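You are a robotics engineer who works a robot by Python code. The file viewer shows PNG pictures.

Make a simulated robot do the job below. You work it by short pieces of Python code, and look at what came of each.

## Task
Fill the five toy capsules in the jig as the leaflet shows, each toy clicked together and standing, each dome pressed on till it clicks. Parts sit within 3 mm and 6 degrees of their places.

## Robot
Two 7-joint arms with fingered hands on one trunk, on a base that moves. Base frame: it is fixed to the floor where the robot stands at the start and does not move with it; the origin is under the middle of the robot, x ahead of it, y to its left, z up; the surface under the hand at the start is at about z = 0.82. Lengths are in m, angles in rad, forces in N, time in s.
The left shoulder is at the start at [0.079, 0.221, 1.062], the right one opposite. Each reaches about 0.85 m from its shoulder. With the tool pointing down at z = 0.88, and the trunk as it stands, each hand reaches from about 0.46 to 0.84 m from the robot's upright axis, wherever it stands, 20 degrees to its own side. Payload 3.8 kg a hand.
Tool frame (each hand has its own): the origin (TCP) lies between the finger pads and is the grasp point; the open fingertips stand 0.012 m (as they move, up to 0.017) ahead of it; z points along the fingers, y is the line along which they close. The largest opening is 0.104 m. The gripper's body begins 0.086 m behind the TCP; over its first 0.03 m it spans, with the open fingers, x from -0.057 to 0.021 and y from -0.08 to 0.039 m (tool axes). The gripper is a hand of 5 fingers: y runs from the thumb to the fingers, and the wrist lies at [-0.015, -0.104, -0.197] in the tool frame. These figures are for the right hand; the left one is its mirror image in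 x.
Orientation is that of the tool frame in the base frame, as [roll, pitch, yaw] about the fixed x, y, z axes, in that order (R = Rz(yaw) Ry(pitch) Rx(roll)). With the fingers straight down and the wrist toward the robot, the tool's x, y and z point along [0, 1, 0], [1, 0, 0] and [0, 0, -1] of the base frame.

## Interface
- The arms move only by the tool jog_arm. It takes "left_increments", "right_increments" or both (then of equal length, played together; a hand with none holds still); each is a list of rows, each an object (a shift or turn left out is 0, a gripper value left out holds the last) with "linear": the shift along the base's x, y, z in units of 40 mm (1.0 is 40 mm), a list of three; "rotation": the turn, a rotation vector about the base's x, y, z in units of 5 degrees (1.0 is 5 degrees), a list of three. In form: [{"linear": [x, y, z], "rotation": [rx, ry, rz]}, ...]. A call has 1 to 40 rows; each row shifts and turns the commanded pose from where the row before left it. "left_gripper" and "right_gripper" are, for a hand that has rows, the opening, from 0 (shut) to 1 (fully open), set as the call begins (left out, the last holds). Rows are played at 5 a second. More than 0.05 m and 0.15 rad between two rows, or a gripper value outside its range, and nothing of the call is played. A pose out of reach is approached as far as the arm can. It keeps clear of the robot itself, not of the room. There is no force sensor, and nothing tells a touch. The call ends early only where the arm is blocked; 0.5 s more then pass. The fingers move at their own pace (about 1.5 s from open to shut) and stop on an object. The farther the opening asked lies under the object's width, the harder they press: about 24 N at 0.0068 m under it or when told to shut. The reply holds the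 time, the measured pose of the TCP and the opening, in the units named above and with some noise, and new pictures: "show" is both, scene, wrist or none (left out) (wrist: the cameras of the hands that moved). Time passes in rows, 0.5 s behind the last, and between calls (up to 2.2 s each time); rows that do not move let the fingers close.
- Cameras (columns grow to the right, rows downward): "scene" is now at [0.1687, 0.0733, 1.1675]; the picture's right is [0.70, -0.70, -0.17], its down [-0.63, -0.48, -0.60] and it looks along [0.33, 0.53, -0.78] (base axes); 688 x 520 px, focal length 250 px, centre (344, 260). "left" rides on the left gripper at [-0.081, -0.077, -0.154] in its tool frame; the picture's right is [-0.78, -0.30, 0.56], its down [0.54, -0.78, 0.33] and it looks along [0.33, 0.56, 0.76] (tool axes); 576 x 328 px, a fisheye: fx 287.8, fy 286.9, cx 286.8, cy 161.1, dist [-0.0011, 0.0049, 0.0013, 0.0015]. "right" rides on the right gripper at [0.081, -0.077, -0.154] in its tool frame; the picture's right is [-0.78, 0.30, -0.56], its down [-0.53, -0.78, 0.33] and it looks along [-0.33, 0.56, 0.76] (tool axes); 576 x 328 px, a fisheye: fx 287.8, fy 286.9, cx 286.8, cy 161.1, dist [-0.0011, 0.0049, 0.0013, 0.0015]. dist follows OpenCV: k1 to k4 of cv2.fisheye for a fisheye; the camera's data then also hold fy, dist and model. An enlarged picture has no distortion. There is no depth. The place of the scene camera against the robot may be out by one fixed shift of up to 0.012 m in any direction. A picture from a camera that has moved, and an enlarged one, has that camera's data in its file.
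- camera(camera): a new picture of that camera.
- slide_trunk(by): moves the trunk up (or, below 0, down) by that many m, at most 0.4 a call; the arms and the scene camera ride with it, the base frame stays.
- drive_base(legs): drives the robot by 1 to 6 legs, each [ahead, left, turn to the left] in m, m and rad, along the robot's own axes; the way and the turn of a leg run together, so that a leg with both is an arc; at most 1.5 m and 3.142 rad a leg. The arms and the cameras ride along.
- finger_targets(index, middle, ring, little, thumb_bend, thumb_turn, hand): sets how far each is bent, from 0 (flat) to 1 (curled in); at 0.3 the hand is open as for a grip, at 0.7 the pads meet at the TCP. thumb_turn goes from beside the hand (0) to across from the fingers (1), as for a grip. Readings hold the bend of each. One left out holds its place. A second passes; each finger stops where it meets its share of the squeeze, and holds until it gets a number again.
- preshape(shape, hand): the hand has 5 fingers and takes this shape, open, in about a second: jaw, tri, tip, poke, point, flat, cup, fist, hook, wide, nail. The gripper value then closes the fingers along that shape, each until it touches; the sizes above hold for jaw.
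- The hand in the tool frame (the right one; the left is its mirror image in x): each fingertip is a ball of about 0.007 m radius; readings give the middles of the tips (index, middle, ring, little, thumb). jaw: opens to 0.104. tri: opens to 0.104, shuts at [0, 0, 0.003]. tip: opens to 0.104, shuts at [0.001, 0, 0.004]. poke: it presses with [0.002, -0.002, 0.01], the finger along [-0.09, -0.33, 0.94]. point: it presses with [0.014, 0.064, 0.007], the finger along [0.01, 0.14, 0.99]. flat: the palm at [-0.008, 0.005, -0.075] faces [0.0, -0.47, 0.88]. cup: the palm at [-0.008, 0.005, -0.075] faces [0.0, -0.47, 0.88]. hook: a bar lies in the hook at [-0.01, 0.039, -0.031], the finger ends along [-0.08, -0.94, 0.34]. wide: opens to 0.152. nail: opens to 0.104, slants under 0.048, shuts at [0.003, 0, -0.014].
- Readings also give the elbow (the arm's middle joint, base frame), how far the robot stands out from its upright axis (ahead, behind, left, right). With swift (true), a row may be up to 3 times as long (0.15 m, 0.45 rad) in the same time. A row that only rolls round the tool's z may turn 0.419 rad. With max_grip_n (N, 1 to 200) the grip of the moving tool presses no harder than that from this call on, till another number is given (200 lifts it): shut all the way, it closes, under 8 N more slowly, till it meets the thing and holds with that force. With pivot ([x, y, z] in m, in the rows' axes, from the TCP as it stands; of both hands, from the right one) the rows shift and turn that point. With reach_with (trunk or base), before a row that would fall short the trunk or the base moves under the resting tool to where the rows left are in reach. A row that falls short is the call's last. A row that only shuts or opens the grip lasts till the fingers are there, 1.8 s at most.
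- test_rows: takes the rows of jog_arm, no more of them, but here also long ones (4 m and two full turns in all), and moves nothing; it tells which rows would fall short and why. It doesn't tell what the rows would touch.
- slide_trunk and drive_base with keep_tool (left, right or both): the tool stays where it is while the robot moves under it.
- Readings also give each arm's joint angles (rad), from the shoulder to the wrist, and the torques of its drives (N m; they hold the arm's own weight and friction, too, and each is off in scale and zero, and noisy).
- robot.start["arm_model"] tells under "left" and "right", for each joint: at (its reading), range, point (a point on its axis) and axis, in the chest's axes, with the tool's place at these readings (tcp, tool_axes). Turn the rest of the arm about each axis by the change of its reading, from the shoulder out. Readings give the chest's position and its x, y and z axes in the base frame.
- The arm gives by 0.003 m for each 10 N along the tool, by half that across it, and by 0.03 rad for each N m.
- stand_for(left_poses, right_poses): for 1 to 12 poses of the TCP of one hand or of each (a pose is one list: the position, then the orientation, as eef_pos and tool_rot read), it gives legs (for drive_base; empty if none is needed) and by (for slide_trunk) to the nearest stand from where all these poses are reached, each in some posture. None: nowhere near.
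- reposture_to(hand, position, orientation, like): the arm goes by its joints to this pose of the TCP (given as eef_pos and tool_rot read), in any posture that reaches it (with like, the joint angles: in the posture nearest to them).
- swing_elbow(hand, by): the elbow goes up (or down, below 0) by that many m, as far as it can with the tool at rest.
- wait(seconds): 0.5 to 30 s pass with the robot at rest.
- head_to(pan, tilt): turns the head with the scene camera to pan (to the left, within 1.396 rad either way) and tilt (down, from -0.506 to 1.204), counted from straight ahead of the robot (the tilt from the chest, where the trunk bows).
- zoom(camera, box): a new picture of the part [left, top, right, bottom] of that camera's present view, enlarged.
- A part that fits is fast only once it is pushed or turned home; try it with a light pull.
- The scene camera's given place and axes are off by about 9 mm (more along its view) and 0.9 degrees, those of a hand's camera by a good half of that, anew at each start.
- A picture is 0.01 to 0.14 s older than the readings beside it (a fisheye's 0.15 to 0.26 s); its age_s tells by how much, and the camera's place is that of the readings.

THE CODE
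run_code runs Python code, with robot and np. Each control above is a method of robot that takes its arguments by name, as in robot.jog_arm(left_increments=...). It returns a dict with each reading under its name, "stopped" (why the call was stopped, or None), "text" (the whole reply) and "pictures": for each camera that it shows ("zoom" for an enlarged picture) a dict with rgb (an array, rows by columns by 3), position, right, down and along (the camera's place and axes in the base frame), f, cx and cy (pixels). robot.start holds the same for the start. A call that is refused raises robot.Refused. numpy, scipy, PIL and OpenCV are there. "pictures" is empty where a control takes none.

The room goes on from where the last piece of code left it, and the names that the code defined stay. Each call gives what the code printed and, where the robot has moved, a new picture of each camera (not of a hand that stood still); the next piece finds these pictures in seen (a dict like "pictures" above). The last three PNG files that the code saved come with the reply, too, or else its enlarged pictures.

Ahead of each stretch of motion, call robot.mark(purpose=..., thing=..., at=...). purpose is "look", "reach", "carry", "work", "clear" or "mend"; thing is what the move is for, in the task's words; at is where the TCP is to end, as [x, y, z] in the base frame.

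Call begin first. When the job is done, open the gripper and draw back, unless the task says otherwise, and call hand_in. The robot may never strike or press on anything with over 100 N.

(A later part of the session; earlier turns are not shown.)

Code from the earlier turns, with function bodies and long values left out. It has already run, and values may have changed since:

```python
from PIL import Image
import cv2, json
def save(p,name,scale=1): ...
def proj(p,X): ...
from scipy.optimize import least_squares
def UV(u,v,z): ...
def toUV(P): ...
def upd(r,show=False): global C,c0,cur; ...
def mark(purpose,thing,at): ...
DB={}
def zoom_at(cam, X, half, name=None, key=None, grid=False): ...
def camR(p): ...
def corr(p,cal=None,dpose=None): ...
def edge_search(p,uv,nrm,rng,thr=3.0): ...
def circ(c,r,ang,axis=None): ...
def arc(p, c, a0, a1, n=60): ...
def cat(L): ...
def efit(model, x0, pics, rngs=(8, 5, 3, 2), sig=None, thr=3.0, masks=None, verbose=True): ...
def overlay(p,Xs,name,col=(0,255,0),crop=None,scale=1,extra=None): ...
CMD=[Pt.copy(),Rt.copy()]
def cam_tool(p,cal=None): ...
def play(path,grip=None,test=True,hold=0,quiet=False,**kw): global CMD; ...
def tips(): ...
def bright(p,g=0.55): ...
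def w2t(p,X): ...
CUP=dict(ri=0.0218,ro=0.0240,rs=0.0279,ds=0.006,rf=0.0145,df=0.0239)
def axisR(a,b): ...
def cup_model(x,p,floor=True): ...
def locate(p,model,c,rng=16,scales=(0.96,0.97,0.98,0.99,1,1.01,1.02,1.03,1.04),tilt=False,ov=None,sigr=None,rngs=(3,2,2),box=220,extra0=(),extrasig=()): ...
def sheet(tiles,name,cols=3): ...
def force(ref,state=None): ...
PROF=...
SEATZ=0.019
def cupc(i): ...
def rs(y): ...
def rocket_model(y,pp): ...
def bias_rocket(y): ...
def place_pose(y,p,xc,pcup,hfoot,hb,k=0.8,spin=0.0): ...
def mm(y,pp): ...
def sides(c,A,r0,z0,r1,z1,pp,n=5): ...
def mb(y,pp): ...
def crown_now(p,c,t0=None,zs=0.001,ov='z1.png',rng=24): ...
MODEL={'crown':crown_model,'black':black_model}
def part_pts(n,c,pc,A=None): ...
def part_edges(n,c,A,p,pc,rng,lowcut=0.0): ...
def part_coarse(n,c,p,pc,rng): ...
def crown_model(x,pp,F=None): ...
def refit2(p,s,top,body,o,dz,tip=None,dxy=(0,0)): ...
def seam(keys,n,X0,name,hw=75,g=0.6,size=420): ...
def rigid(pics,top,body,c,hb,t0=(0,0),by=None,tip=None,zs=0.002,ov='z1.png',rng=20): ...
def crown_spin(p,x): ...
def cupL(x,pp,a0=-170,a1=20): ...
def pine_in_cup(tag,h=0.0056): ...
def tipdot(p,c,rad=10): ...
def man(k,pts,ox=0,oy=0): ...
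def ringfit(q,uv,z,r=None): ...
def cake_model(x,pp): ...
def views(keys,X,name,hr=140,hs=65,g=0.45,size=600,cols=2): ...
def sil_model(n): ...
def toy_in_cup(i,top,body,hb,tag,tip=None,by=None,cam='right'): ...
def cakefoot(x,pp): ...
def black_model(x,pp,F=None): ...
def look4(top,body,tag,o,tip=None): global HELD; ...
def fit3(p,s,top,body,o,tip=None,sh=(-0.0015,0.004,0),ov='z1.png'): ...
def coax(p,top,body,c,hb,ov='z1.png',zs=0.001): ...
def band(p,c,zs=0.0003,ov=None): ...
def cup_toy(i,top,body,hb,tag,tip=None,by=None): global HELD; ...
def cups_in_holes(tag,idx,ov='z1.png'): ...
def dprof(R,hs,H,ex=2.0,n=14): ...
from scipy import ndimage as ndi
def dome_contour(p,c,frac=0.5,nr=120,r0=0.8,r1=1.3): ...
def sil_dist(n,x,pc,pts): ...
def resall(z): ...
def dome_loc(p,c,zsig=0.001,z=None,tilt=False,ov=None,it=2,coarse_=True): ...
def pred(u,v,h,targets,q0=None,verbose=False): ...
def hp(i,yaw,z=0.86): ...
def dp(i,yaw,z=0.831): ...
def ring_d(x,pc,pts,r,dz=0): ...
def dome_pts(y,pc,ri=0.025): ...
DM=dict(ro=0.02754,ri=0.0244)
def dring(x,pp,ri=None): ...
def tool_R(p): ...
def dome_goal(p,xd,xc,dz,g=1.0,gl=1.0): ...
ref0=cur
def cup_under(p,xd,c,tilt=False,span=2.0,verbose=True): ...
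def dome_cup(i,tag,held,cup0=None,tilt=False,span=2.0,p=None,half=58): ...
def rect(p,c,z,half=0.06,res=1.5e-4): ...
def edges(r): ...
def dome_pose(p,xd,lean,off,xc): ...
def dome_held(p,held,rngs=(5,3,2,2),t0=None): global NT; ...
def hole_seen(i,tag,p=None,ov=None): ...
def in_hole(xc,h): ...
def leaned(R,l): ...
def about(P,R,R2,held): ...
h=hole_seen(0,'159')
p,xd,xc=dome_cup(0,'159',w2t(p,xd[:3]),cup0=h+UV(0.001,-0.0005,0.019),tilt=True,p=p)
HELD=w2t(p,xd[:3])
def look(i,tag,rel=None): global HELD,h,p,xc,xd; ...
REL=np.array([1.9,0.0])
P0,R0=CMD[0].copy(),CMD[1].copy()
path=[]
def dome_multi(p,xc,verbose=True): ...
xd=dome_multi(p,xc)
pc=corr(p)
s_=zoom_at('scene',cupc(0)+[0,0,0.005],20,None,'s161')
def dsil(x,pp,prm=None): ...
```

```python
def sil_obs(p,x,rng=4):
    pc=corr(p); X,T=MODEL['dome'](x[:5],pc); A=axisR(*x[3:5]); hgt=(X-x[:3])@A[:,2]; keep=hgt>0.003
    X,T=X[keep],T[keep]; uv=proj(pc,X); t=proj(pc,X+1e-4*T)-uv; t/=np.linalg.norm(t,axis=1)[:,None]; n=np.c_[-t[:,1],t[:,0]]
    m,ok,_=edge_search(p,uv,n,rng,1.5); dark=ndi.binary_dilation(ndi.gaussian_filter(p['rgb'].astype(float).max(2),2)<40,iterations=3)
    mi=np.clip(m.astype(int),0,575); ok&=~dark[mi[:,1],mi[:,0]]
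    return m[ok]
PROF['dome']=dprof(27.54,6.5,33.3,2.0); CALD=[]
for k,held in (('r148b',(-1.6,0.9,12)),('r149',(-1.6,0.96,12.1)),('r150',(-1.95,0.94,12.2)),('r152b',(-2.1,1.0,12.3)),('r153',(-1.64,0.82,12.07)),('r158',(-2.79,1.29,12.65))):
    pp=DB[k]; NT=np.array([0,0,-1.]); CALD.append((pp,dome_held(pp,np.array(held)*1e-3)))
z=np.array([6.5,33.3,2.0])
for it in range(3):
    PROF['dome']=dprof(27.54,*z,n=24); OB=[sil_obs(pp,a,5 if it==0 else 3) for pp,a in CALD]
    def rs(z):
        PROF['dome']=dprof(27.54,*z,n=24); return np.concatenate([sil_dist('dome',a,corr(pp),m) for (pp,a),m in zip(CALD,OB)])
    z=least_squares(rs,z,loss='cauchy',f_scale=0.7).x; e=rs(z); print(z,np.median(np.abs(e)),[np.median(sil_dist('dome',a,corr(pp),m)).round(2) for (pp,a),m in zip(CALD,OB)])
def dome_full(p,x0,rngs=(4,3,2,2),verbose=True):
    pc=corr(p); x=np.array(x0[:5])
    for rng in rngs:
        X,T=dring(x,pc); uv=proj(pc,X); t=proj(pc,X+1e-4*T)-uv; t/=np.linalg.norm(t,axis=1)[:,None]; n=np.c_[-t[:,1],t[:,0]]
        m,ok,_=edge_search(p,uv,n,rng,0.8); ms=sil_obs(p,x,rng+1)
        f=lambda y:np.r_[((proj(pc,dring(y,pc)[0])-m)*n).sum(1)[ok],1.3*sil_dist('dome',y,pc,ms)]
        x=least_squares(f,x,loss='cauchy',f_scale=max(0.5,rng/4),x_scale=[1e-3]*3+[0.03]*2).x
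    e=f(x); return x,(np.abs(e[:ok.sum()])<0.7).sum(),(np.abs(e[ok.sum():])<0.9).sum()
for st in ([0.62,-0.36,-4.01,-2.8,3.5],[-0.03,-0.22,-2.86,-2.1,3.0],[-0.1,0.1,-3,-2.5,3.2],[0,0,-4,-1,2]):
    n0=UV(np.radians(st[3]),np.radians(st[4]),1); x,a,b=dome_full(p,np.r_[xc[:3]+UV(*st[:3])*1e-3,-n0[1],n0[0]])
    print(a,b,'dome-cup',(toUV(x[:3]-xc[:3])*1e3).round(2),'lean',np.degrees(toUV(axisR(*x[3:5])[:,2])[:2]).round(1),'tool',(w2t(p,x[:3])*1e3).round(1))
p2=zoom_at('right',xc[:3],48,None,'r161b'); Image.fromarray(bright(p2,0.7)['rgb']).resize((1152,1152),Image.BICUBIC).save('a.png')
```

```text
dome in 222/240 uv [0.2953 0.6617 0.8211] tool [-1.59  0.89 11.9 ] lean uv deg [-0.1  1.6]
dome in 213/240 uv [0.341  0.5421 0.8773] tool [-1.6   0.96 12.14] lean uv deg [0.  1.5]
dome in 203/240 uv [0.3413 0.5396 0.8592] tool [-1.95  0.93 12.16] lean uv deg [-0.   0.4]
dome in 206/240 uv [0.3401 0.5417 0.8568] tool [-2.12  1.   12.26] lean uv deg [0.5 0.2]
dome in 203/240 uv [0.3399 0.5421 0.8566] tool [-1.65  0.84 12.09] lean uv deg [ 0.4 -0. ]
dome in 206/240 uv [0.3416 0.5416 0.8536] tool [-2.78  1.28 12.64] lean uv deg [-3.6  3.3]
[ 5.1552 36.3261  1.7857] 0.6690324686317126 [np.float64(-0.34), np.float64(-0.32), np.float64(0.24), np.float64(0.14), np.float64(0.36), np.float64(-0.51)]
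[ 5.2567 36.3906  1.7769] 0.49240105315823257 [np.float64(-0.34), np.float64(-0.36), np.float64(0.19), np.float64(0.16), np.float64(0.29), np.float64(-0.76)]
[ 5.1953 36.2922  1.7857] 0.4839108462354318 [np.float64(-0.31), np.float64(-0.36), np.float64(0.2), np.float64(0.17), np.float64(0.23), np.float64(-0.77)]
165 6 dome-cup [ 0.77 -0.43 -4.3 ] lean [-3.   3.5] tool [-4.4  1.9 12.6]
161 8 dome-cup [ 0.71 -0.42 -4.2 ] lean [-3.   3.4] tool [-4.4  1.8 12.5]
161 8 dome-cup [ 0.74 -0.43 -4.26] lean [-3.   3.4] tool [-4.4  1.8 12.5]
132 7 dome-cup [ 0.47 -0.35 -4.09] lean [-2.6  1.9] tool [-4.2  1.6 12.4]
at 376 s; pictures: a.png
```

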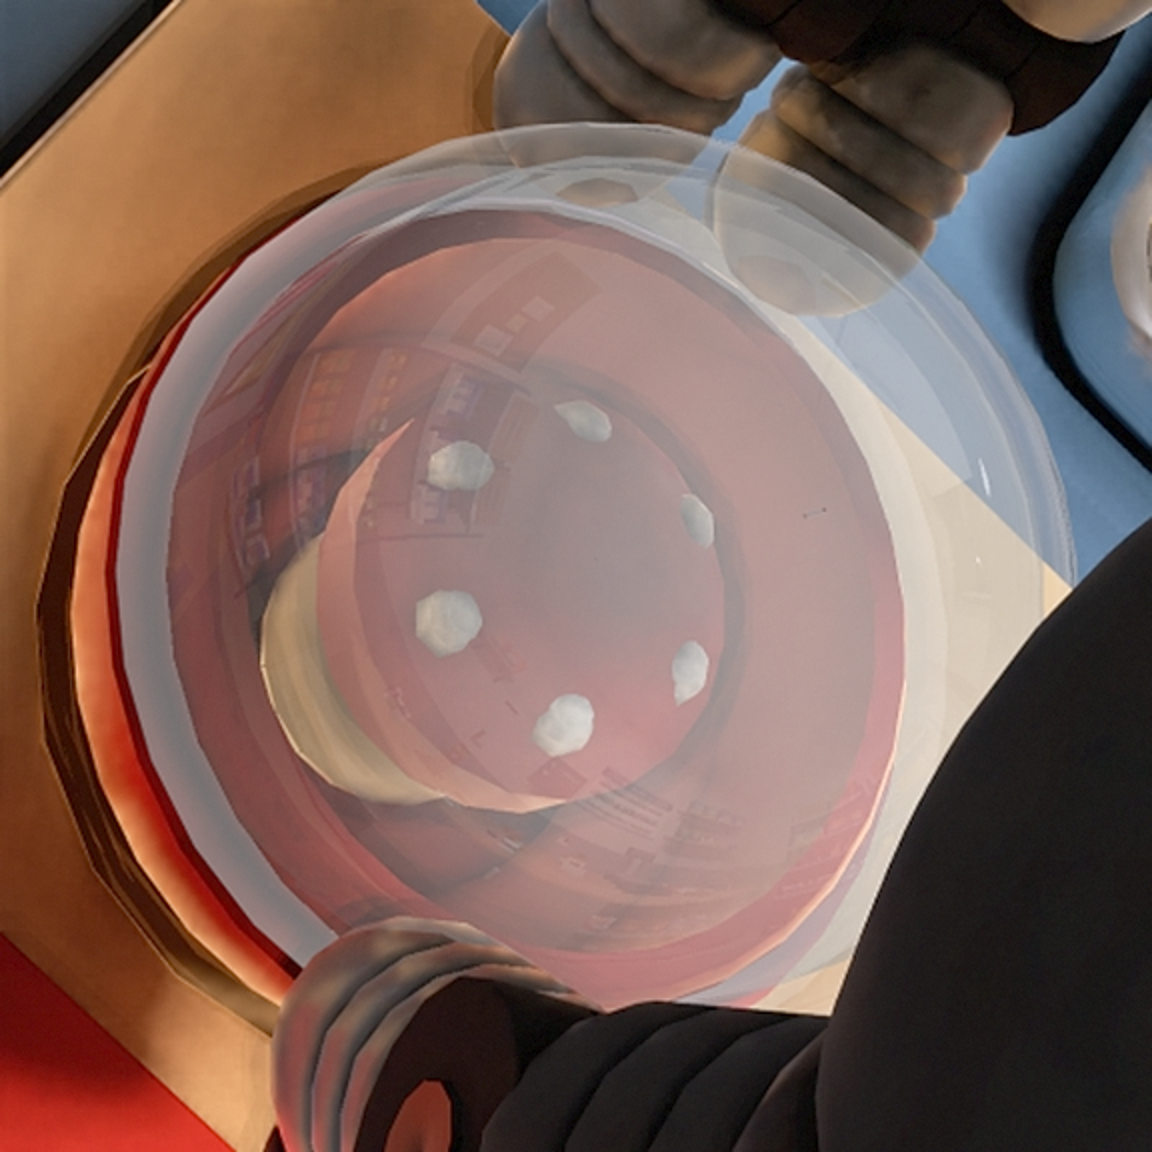

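```python
P0,R0=CMD[0].copy(),CMD[1].copy()
path=[(P0+UV(du,dv,dz)*1e-3,R0) for du,dv,dz in [(0.8,0.7,5),(1.5,1.4,10),(1.8,1.7,13),(1.8,1.7,15.5)]]
play(path,hold=2,grip=0.036,max_grip_n=14); force(ref0); tips()
def look(i,tag,rel=None,dzc=0,lean=None):
    global p,xd,xc,h,HELD,NT
    h=hole_seen(i,tag)
    p,xd,xc=dome_cup(i,tag,HELD,cup0=h+UV(*(rel if rel is not None else REL),0)*1e-3+[0,0,SEATZ+dzc],tilt=True); in_hole(xc,h); HELD=w2t(p,xd[:3]); REL[:]=toUV(xc[:3]-h)[:2]*1e3
HELD=np.array([-0.003,0.0013,0.012]); NT=CMD[1].T@UV(0,0,1)
look(0,'162',dzc=0.001)
```

```text
t 377.3 cmd [0.3388 0.5395 0.8678] rd-cmd [1.4 1.3 0.5] cam-cmd [ 1.   0.9 -0.2] rot [  8.   0. -12.] [  6.   1. -11.] w 0.0425
dtau [ 0.07 -1.01  0.19 -0.16  0.16  0.1  -0.05] force on hand N [ 0.4 -0.2  0.3]
tips [[8.8, 29.2, 3.7], [-9.7, 31.1, 3.3], [0.3, -30.1, 2.2]] bend [0.53, 0.52, 1.0, 1.0, 0.54, 1.0]
jig n 43 med 0.13 shift [ 0.2 -0.6  0.1] rot [0.  0.2 3.2]
dome in 196/240 uv [0.3413 0.5388 0.8546] tool [-3.11  1.15 12.86] lean uv deg [ 0.7 -0.6]
cup in 115/180 uv [0.3414 0.539  0.8554] tool [-2.91  1.31 12.06] lean [-0.1 -0.2]
dome - cup uv mm [-0.13 -0.17 -0.8 ]
cup rim - hole [ 0.7 -0.3 18.8] cup base - hole [ 0.7 -0.2]
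at 377 s; pictures: scene, right, z1.png
```

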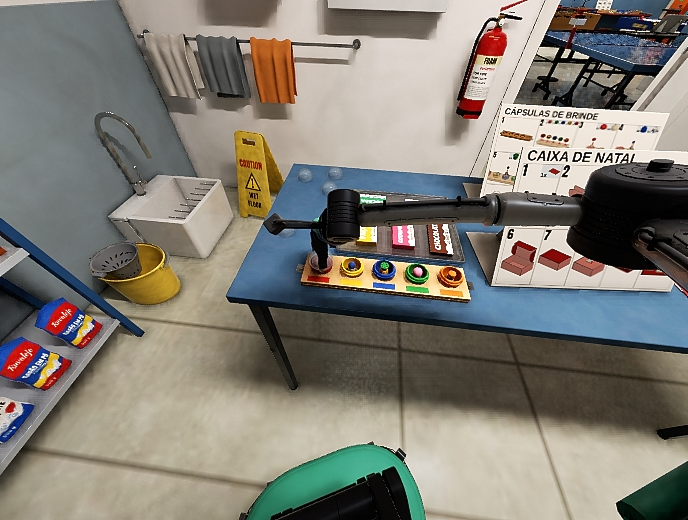

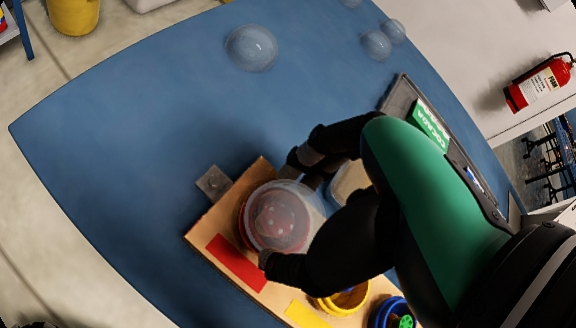

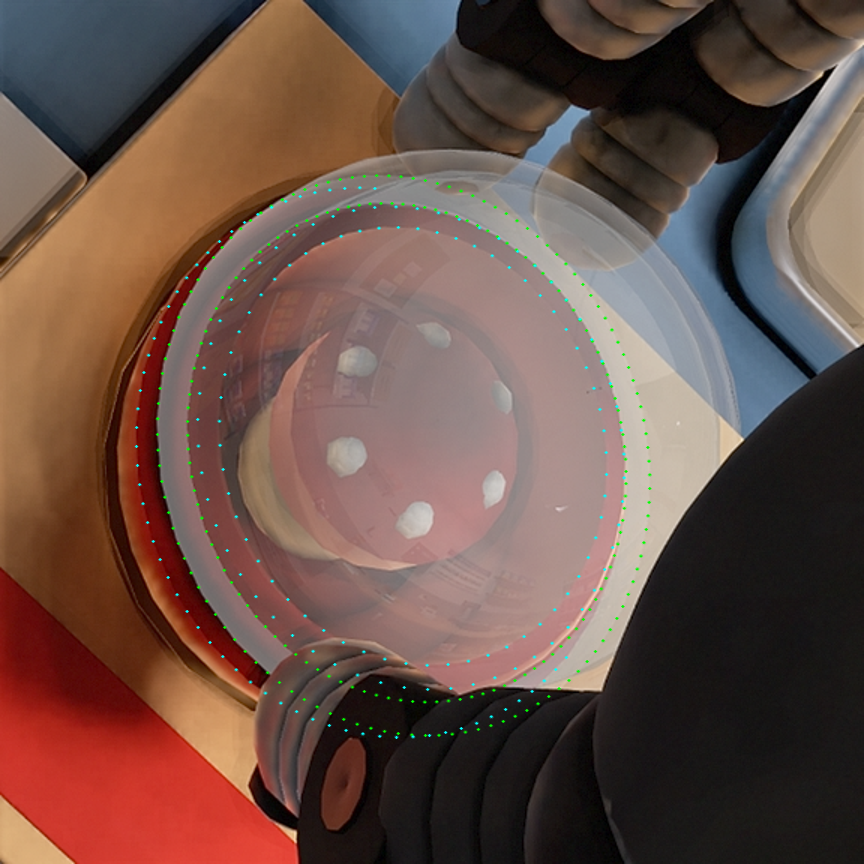

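```python
P0,R0=CMD[0].copy(),CMD[1].copy(); ref1=cur
mark('work','dome on the red cup',P0+UV(0,0,-0.015))
path=[(P0+UV(-0.1*dz,-0.05*dz,-dz)*1e-3,R0) for dz in (1.5,3,4.5)]
play(path,hold=2); force(ref0); tips()
look(0,'163')
```

```text
t 378.4 cmd [0.3383 0.5392 0.8633] rd-cmd [2.  3.1 3.1] cam-cmd [4.5 0.9 2. ] rot [  9.  -0. -12.] [ 10.  -2. -11.] w 0.0438
dtau [-2.66  0.14 -2.43 -0.12  0.72 -0.15 -0.04] force on hand N [ 0.8 -0.2  5.6]
tips [[8.8, 29.2, 3.7], [-9.7, 31.1, 3.3], [0.3, -30.1, 2.2]] bend [0.53, 0.52, 1.0, 1.0, 0.55, 1.0]
jig n 43 med 0.15 shift [ 2.9 -0.9 -0.6] rot [ 0.4 -0.2  2.4]
dome in 192/240 uv [0.3443 0.5384 0.8531] tool [-3.19  1.05 11.95] lean uv deg [-0.1  0.3]
cup in 114/180 uv [0.3443 0.5386 0.8545] tool [-2.91  1.11 10.58] lean [ 0.1 -0.3]
dome - cup uv mm [-0.03 -0.17 -1.39]
cup rim - hole [ 0.9 -0.4 18.7] cup base - hole [ 0.9 -0.3]
at 378 s; pictures: scene, z1.png
```

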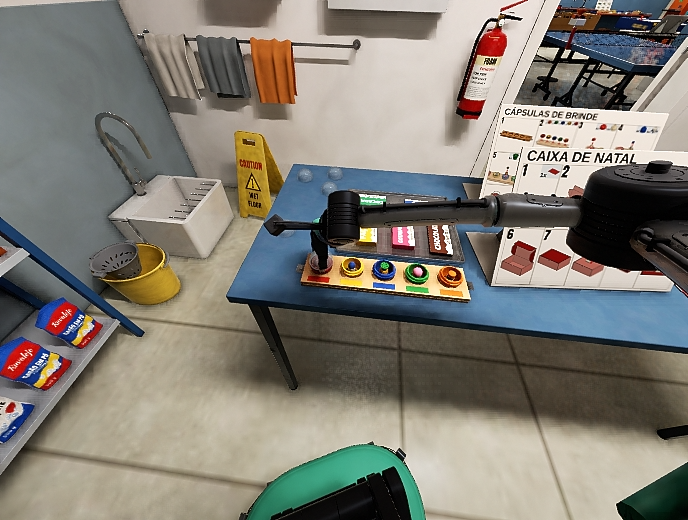

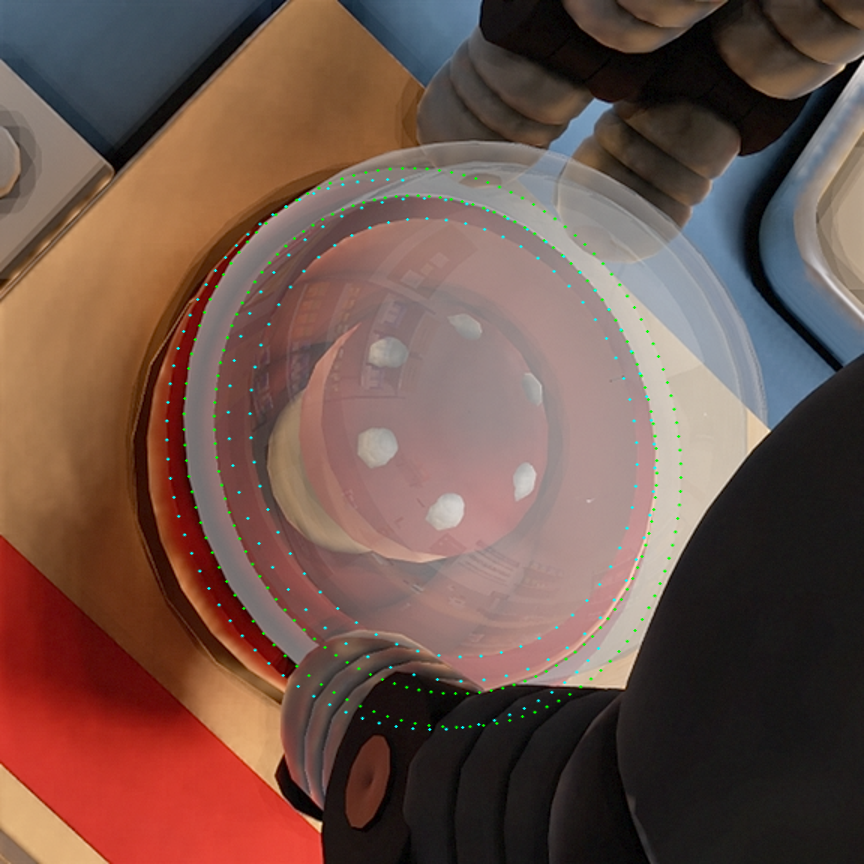

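```python
P0,R0=CMD[0].copy(),CMD[1].copy()
path=[(P0+UV(-0.2*dz,-0.12*dz,-dz)*1e-3,R0) for dz in (1.5,3,4.5)]
play(path,hold=2,grip=0.032,max_grip_n=20); force(ref0); tips()
look(0,'164')
```

```text
t 379.5 cmd [0.3374 0.5387 0.8588] rd-cmd [3.1 3.4 6.3] cam-cmd [2.1 2.5 6.3] rot [ 12.  -6. -11.] [ 12.  -5. -11.] w 0.0434
dtau [-6.49 -0.52 -5.41  0.08  1.95 -0.16 -0.08] force on hand N [ 2.9 -1.1 13.1]
tips [[8.4, 28.6, 2.7], [-9.1, 30.4, 2.8], [-1.1, -29.7, 3.0]] bend [0.53, 0.53, 1.0, 1.0, 0.56, 1.0]
jig n 43 med 0.14 shift [ 0.1 -0.3 -0. ] rot [-0.2  0.5  4. ]
dome in 189/240 uv [0.3419 0.5387 0.8523] tool [-4.25  1.61 12.53] lean uv deg [-1.6  1.6]
cup in 113/180 uv [0.3414 0.5392 0.8551] tool [-3.44  1.25  9.74] lean [ 0.1 -0.1]
dome - cup uv mm [ 0.5  -0.42 -2.85]
cup rim - hole [ 0.8 -0.5 18.7] cup base - hole [ 0.8 -0.5]
at 380 s; pictures: scene, z1.png
```

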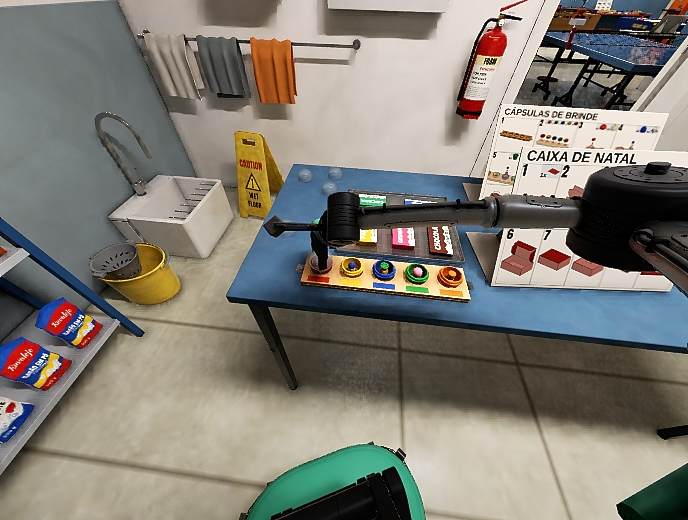

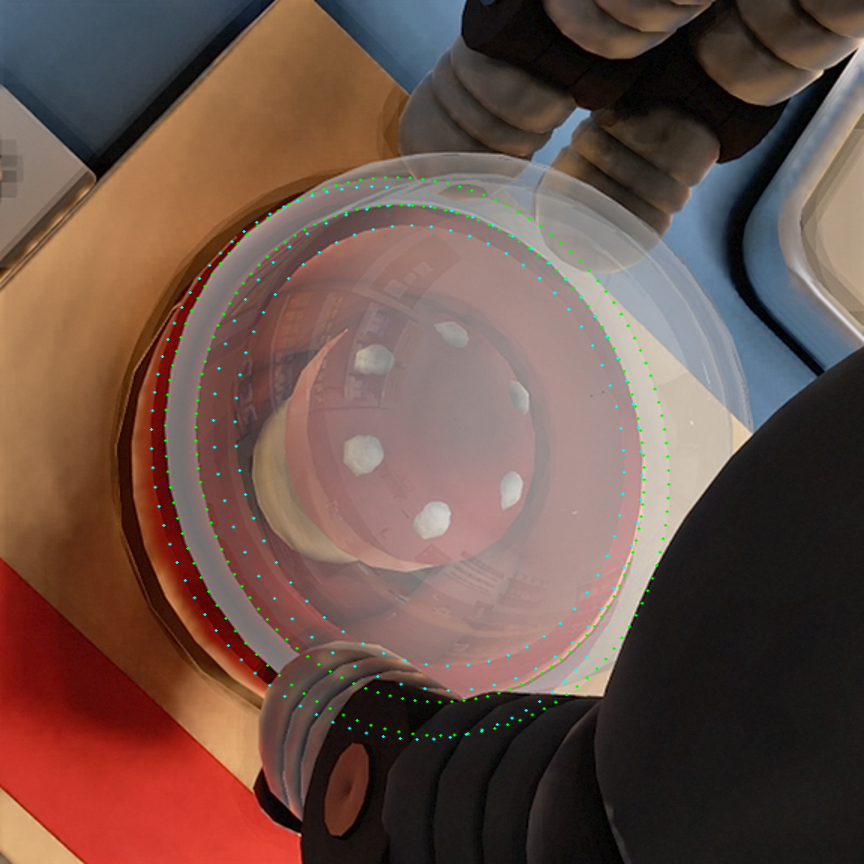

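```python
def in_tool_view(p,q):
    # resample p into the view of q, both fixed to the tool
    a=cam_tool(p); b=cam_tool(q); H_,W_=q['rgb'].shape[:2]; U,V=np.meshgrid(np.arange(W_)+0.5,np.arange(H_)+0.5)
    D=np.stack([(U-q['cx'])/q['f'],(V-q['cy'])/q['f'],np.ones_like(U)],-1)@camR(b).T@camR(a)
    m=np.stack([D[...,0]/D[...,2]*p['f']+p['cx']-0.5,D[...,1]/D[...,2]*p['f']+p['cy']-0.5],-1).astype(np.float32)
    return cv2.remap(p['rgb'],m[...,0],m[...,1],cv2.INTER_CUBIC)
q=DB['r162']; tl=[]
for k in ('r162','r164','r161','r157'):
    im=in_tool_view(DB[k],q); im=(255*(im/255.)**0.6).astype(np.uint8); im=np.ascontiguousarray(im)
    for g in range(0,576,48): cv2.line(im,(g,0),(g,575),(0,255,0),1); cv2.line(im,(0,g),(575,g),(0,255,0),1)
    tl.append(im)
sheet(tl,'a.png',2)
```

```text
at 380 s; pictures: a.png
```

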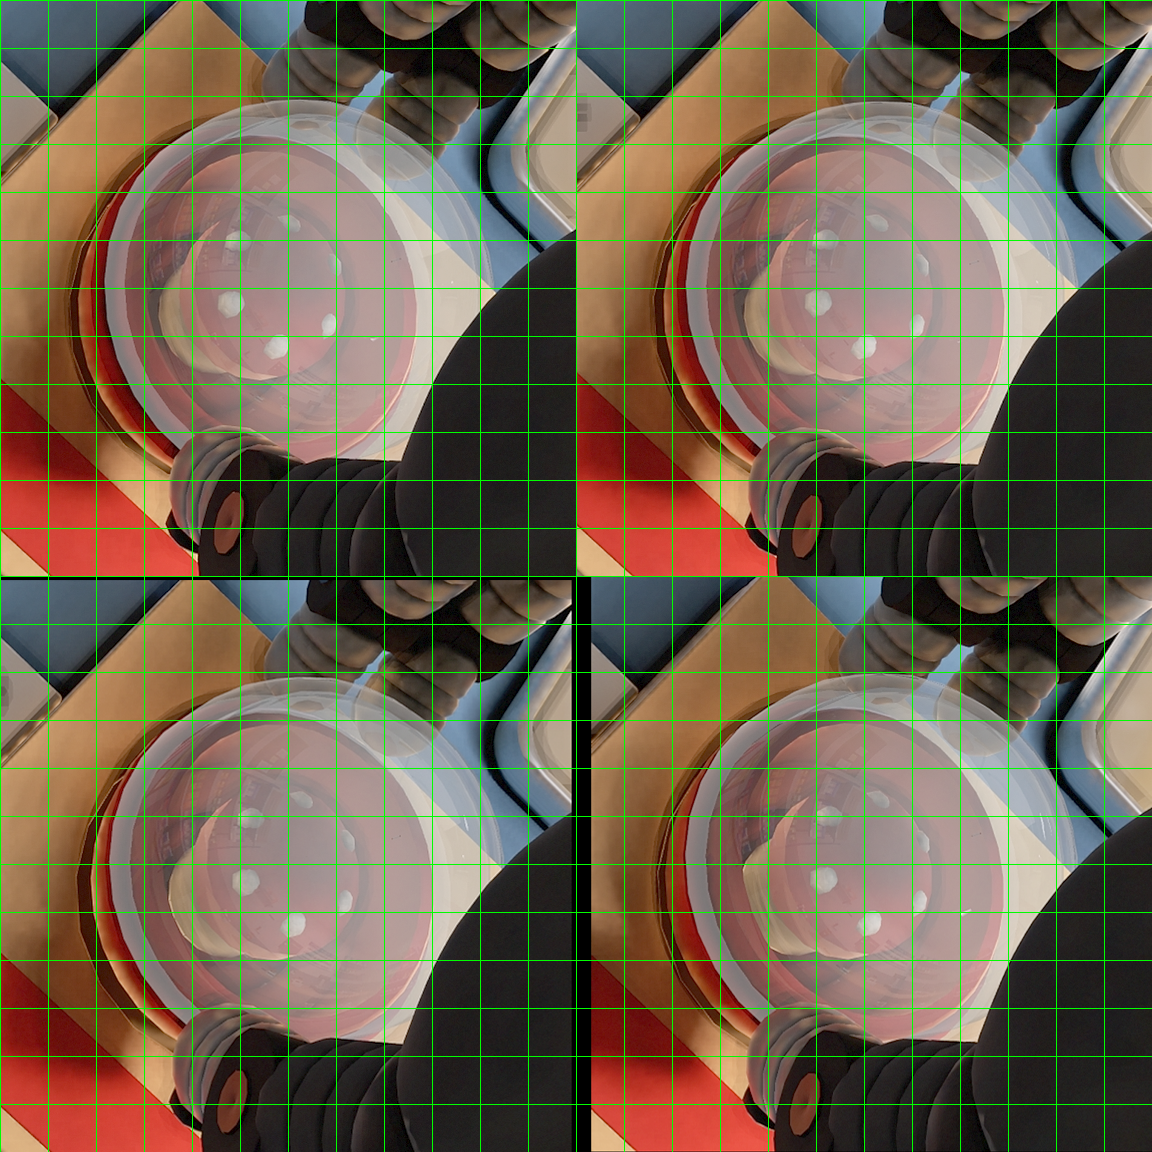

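```python
s_=zoom_at('scene',xc[:3]+UV(0,0.003,0.003),16,None,'s164'); sc_=corr(s_)
Image.fromarray(bright(s_,0.7)['rgb']).resize((1376,1040),Image.BICUBIC).save('a.png')
print(toUV(sc_['position']),s_['f'])
for k in ('r150','r151','r152b','r153','r154','r155','r156','r157','r158','r159','r160'):
    try: print(k,end=' '); hole_seen(0,None,p=DB[k])
    except Exception as e: print(k,e)
```

```text
[-0.0426  0.4498  1.2955] 4001.5
r150 jig n 37 med 0.18 shift [ 1.7 -0.5  0.1] rot [-0.9  2.5  0.4]
r151 jig n 25 med 0.11 shift [ 0.7 -1.2 -0.2] rot [ 0.2  0.3 -0.7]
r152b jig n 3 med 0.0 shift [   2.7 1302.3   -1.5] rot [ 0.  0. -0.]
r153 jig n 3 med 0.0 shift [   2.6 1271.7   -1.5] rot [ 0.  0. -0.]
r154 jig n 21 med 0.09 shift [0.9 1.3 0.1] rot [-0.6  0.1  1.6]
r155 jig n 3 med 0.0 shift [   2.1 1303.7   -1.6] rot [ 0. -0.  0.]
r156 jig n 3 med 0.0 shift [   -1460.4 -6520903.3     -333. ] rot [ 0.  0. -0.]
r157 jig n 3 med 0.0 shift [    -621.2 -3248143.      -297.3] rot [ 0.  0. -0.]
r158 jig n 3 med 0.0 shift [   1.5 1125.9   -2.1] rot [-0.  0.  0.]
r159 jig n 22 med 0.17 shift [2.2 1.2 0. ] rot [ 0.3  0.2 -0.2]
r160 jig n 3 med 0.0 shift [   -0.4 -2100.1     1.7] rot [-0. -0.  0.]
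at 380 s; pictures: a.png
```

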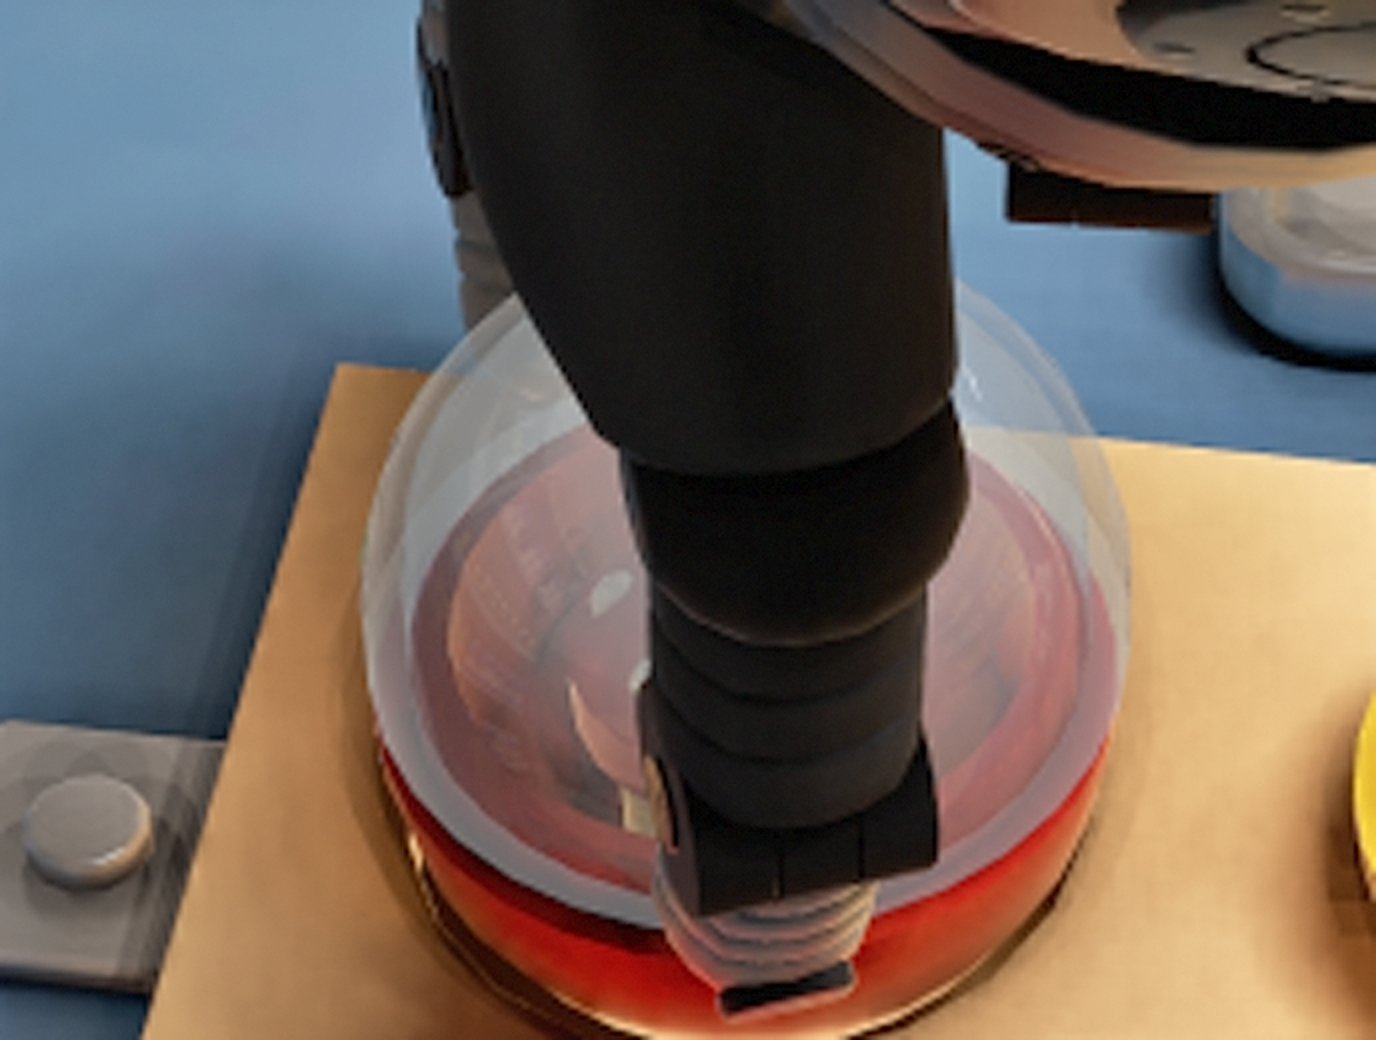

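```python
def obs_of(p,X,T,rng,thr=1.0,avoid=None):
    pc=corr(p); uv=proj(pc,X); t=proj(pc,X+1e-4*T)-uv; t/=np.linalg.norm(t,axis=1)[:,None]; n=np.c_[-t[:,1],t[:,0]]
    m,ok,_=edge_search(p,uv,n,rng,thr); dark=ndi.binary_dilation(ndi.gaussian_filter(p['rgb'].astype(float).max(2),2)<38,iterations=4)
    mi=np.clip(m.astype(int),0,np.array(dark.shape[::-1])-1); ok&=~dark[mi[:,1],mi[:,0]]
    if avoid is not None:
        from scipy.spatial import cKDTree
        ok&=cKDTree(proj(pc,avoid)).query(uv)[0]>3.5
    return m,n,ok
def dense(c,A,rs): return np.vstack([circ(c,r,np.linspace(0,2*np.pi,720),A)[0] for r in rs])
def ringS(x,pp,k):
    c=np.array(x[:3]); A=axisR(*x[3:5]); return cat([circ(c,DM['ro']*k,arc(pp,c,0,357,120),A),circ(c,DM['ri']*k,arc(pp,c,0,357,120),A)])
def joint(ph,ps,xd,xc,sh0,k0=1.0,freek=True,ov=True):
    z=np.r_[xd[:5],xc[:5],sh0,k0]; pch,pcs=corr(ph),corr(ps); e1,e2=pcs['right'],pcs['down']
    def mods(z):
        s=np.r_[z[10]*e1+z[11]*e2+z[12]*pcs['along'],0,0]
        return [ringS(z[:5],pch,z[13]),cup_model(z[5:10],pch,False),ringS(z[:5]+s,pcs,z[13]),cup_model(z[5:10]+s,pcs,False)],s
    for rng in (3,3,2,2):
        M,s=mods(z); Ad,Ac=axisR(*z[3:5]),axisR(*z[8:10])
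        dR=dense(z[:3],Ad,(DM['ro']*z[13],DM['ri']*z[13])); cR=np.vstack([dense(z[5:8],Ac,(CUP['ri'],CUP['ro'])),dense(z[5:8]-Ac[:,2]*CUP['ds'],Ac,(CUP['rs'],))])
        O=[obs_of(ph,*M[0],rng,avoid=cR),obs_of(ph,*M[1],rng,avoid=dR),obs_of(ps,*M[2],rng,avoid=cR+s[:3]),obs_of(ps,*M[3],rng,avoid=dR+s[:3])]
        def f(z):
            M,s=mods(z); return np.concatenate([((proj(pc,m_[0])-m)*n).sum(1)[ok] for pc,m_,(m,n,ok) in zip((pch,pch,pcs,pcs),M,O)]+[[(z[13]-k0)*(10 if freek else 1e4)]])
        z=least_squares(f,z,loss='cauchy',f_scale=0.6,x_scale=[1e-3]*3+[.03]*2+[1e-3]*3+[.03]*2+[1e-3]*3+[0.005]).x
    e=f(z); M,s=mods(z)
    print('in',[(np.abs(((proj(pc,m_[0])-m)*n).sum(1)[ok])<0.7).sum() for pc,m_,(m,n,ok) in zip((pch,pch,pcs,pcs),M,O)],'k %.4f'%z[13],'dome-cup',(toUV(z[:3]-z[5:8])*1e3).round(2),'lean',np.degrees(toUV(axisR(*z[3:5])[:,2])[:2]).round(1),np.degrees(toUV(axisR(*z[8:10])[:,2])[:2]).round(1))
    if ov:
        overlay(bright(ps,0.7),M[2][0],'a.png',scale=2,extra=[(M[3][0],(0,255,255))]); overlay(bright(ph,0.7),M[0][0],'b.png',scale=2,extra=[(M[1][0],(0,255,255))])
    return z
def both(x,pp): 
    d=np.array(x[:3])-xc[:3]; return cat([dring(np.r_[xd0[:3]+d,xd0[3:5]],pp),cup_model(np.r_[x[:3],xc[3:5]],pp,False)])
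n0=UV(np.radians(-1.1),np.radians(1.2),1); xd0=np.r_[xc[:3]+UV(-0.1,-0.1,-1.8)*1e-3,-n0[1],n0[0]]
xs=locate(s_,both,xc[:3],rng=40,scales=(0.98,0.99,1,1.01,1.02))
d=xs[:3]-xc[:3]; sh0=[d@sc_['right'],d@sc_['down'],d@sc_['along']]; print(np.array(sh0)*1e3)
for k0 in (0.99,1.0,1.008):
    o=corr(p)['position']; x0=xd0.copy(); x0[:3]=o+(xd0[:3]-o)*k0
    z=joint(p,s_,x0,xc,sh0,k0,ov=(k0==1.0))
```

```text
score 0.62 in 219/420 uv [0.3423 0.542  0.8545]
[-2.6876 -0.5244  1.2283]
in [np.int64(100), np.int64(109), np.int64(53), np.int64(72)] k 0.9863 dome-cup [-0.91  0.23 -0.16] lean [-1.7  1.4] [ 0.  -0.2]
in [np.int64(99), np.int64(107), np.int64(58), np.int64(83)] k 0.9968 dome-cup [-0.21 -0.19 -1.57] lean [-1.3  1.3] [ 0.1 -0.2]
in [np.int64(82), np.int64(106), np.int64(63), np.int64(87)] k 1.0075 dome-cup [ 0.54 -0.59 -3.02] lean [-1.3  0.6] [ 0.1 -0.3]
at 380 s; pictures: a.png, b.png
```

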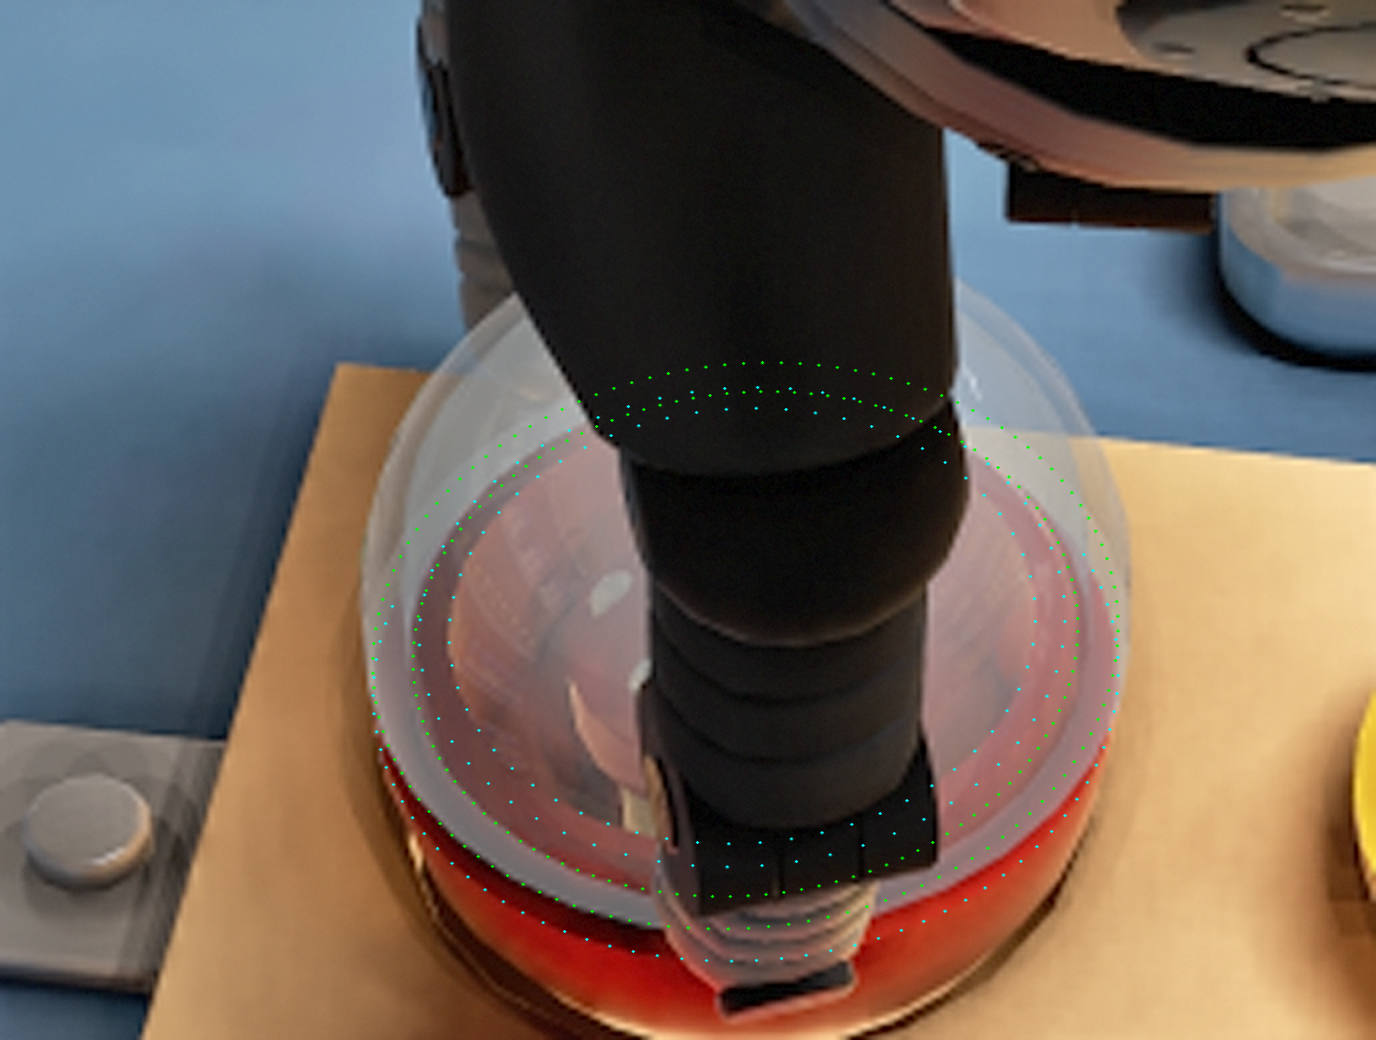

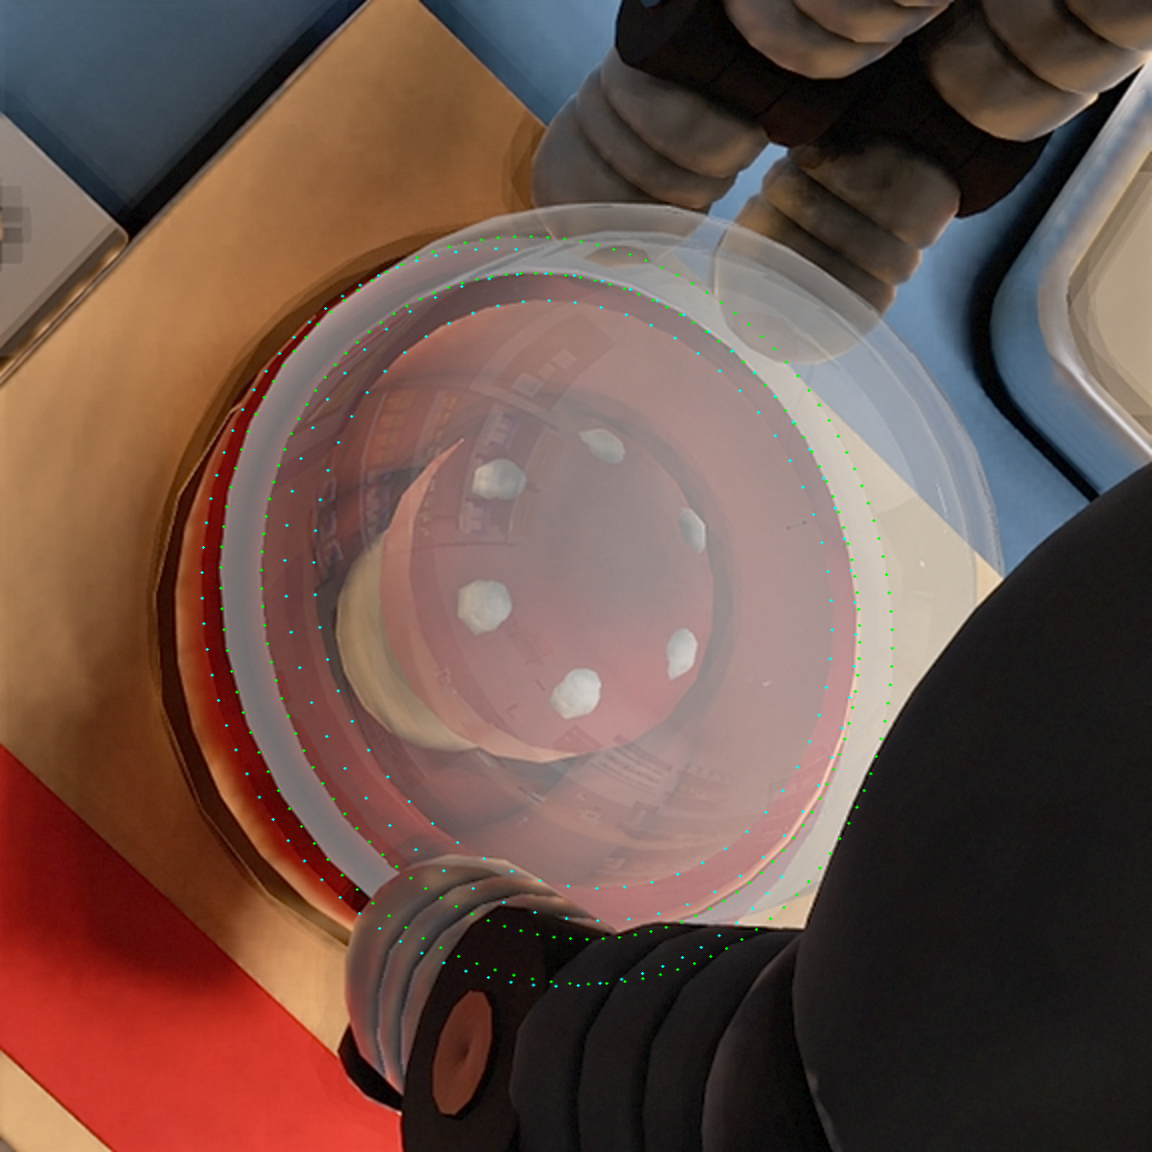

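```python
P0,R0=CMD[0].copy(),CMD[1].copy(); HELD=np.array([-0.0036,0.0013,0.0115])
path=[about(P0+UV(-0.25*dz,-0.15*dz,-dz)*1e-3,R0,leaned(R0,(0.012+0.0068*dz,-0.012-0.0078*dz)),HELD) for dz in (1,3,5,7,9)]
play(path,hold=2,grip=0.028,max_grip_n=26); force(ref0); tips()
NT=CMD[1].T@UV(0,0,1)
look(0,'165')
```

```text
t 381.0 cmd [0.336  0.5364 0.8501] rd-cmd [ 4.1  4.7 12.8] cam-cmd [ 4.3  5.2 12.7] rot [ 22. -19. -11.] [ 20. -19. -12.] w 0.0419
dtau [-11.96   0.37 -10.48  -0.5    3.02  -0.7   -0.17] force on hand N [ 4.  -2.9 24.3]
tips [[8.5, 27.6, 3.2], [-9.2, 29.5, 1.8], [-1.1, -29.7, 3.0]] bend [0.54, 0.54, 1.0, 1.0, 0.57, 1.0]
jig n 44 med 0.22 shift [ 1.1  0.2 -0.4] rot [-0.1  0.1  2.1]
dome in 149/240 uv [0.342  0.5397 0.8496] tool [-4.8   1.57 12.4 ] lean uv deg [ 0.5 -2.4]
cup in 103/180 uv [0.3417 0.5398 0.855 ] tool [-3.56  1.13  7.17] lean [0.7 0.2]
dome - cup uv mm [ 0.31 -0.13 -5.38]
cup rim - hole [ 0.1 -0.3 18.9] cup base - hole [-0.2 -0.4]
at 381 s; pictures: scene, right, z1.png
```

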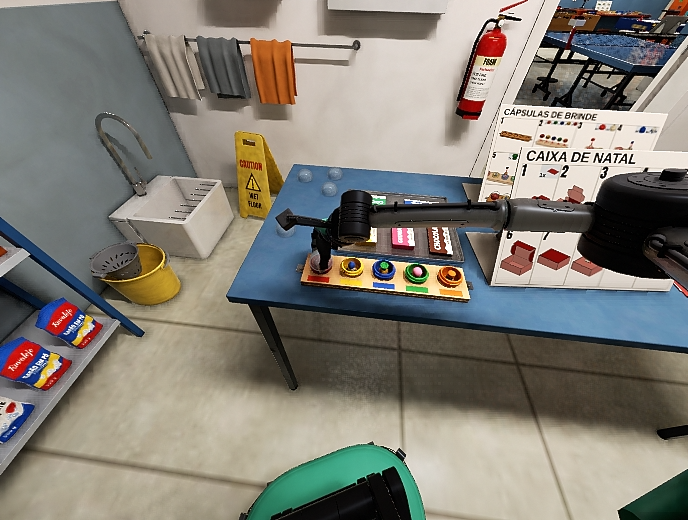

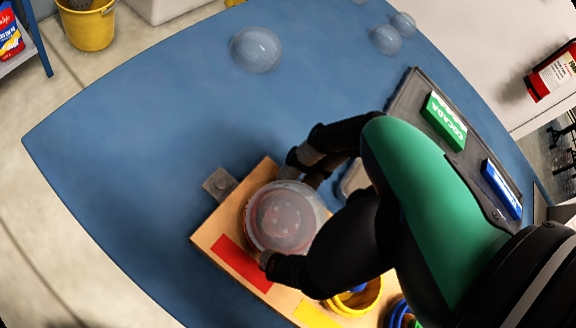

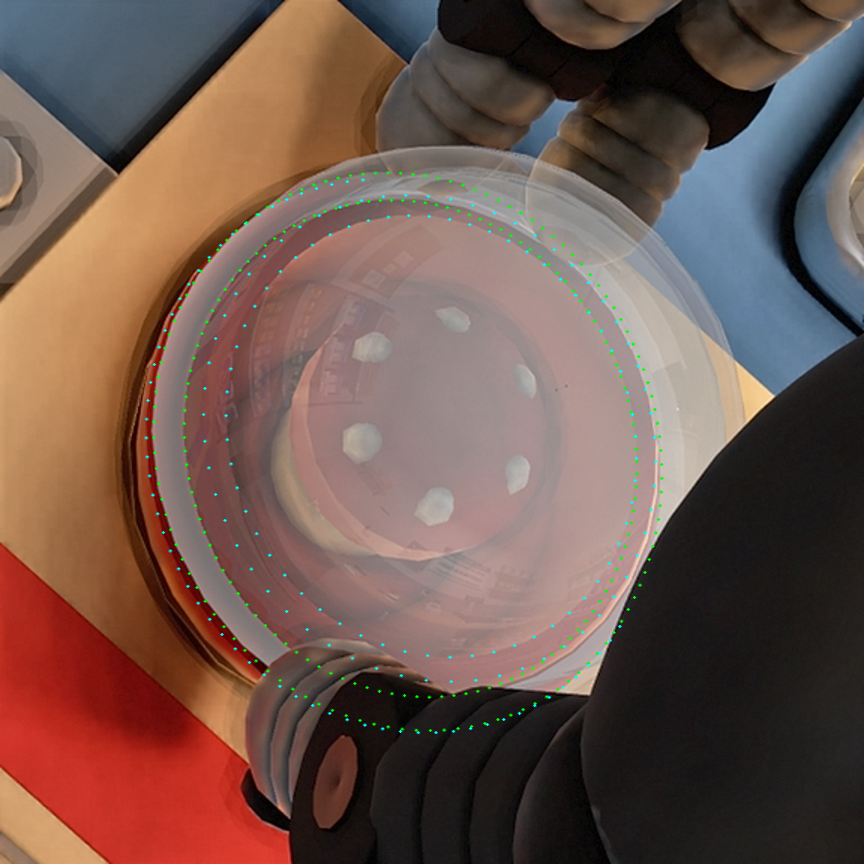

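```python
p2=zoom_at('right',xc[:3],48,None,'r165b'); Image.fromarray(bright(p2,0.7)['rgb']).resize((1152,1152),Image.BICUBIC).save('a.png')
s_=zoom_at('scene',xc[:3]+UV(0,0.003,0.003),16,None,'s165'); sc_=corr(s_)
Image.fromarray(bright(s_,0.7)['rgb']).resize((1376,1040),Image.BICUBIC).save('b.png')
xd=dome_multi(p,xc)
```

```text
158 dome-cup [ 0.19 -0.21 -3.26] lean [-1.1  3.8] tool [-4.4  1.4 10.3]
140 dome-cup [-0.11 -0.11 -2.59] lean [-2.3  0.7] tool [-4.1  1.1  9.7]
at 381 s; pictures: a.png, b.png
```

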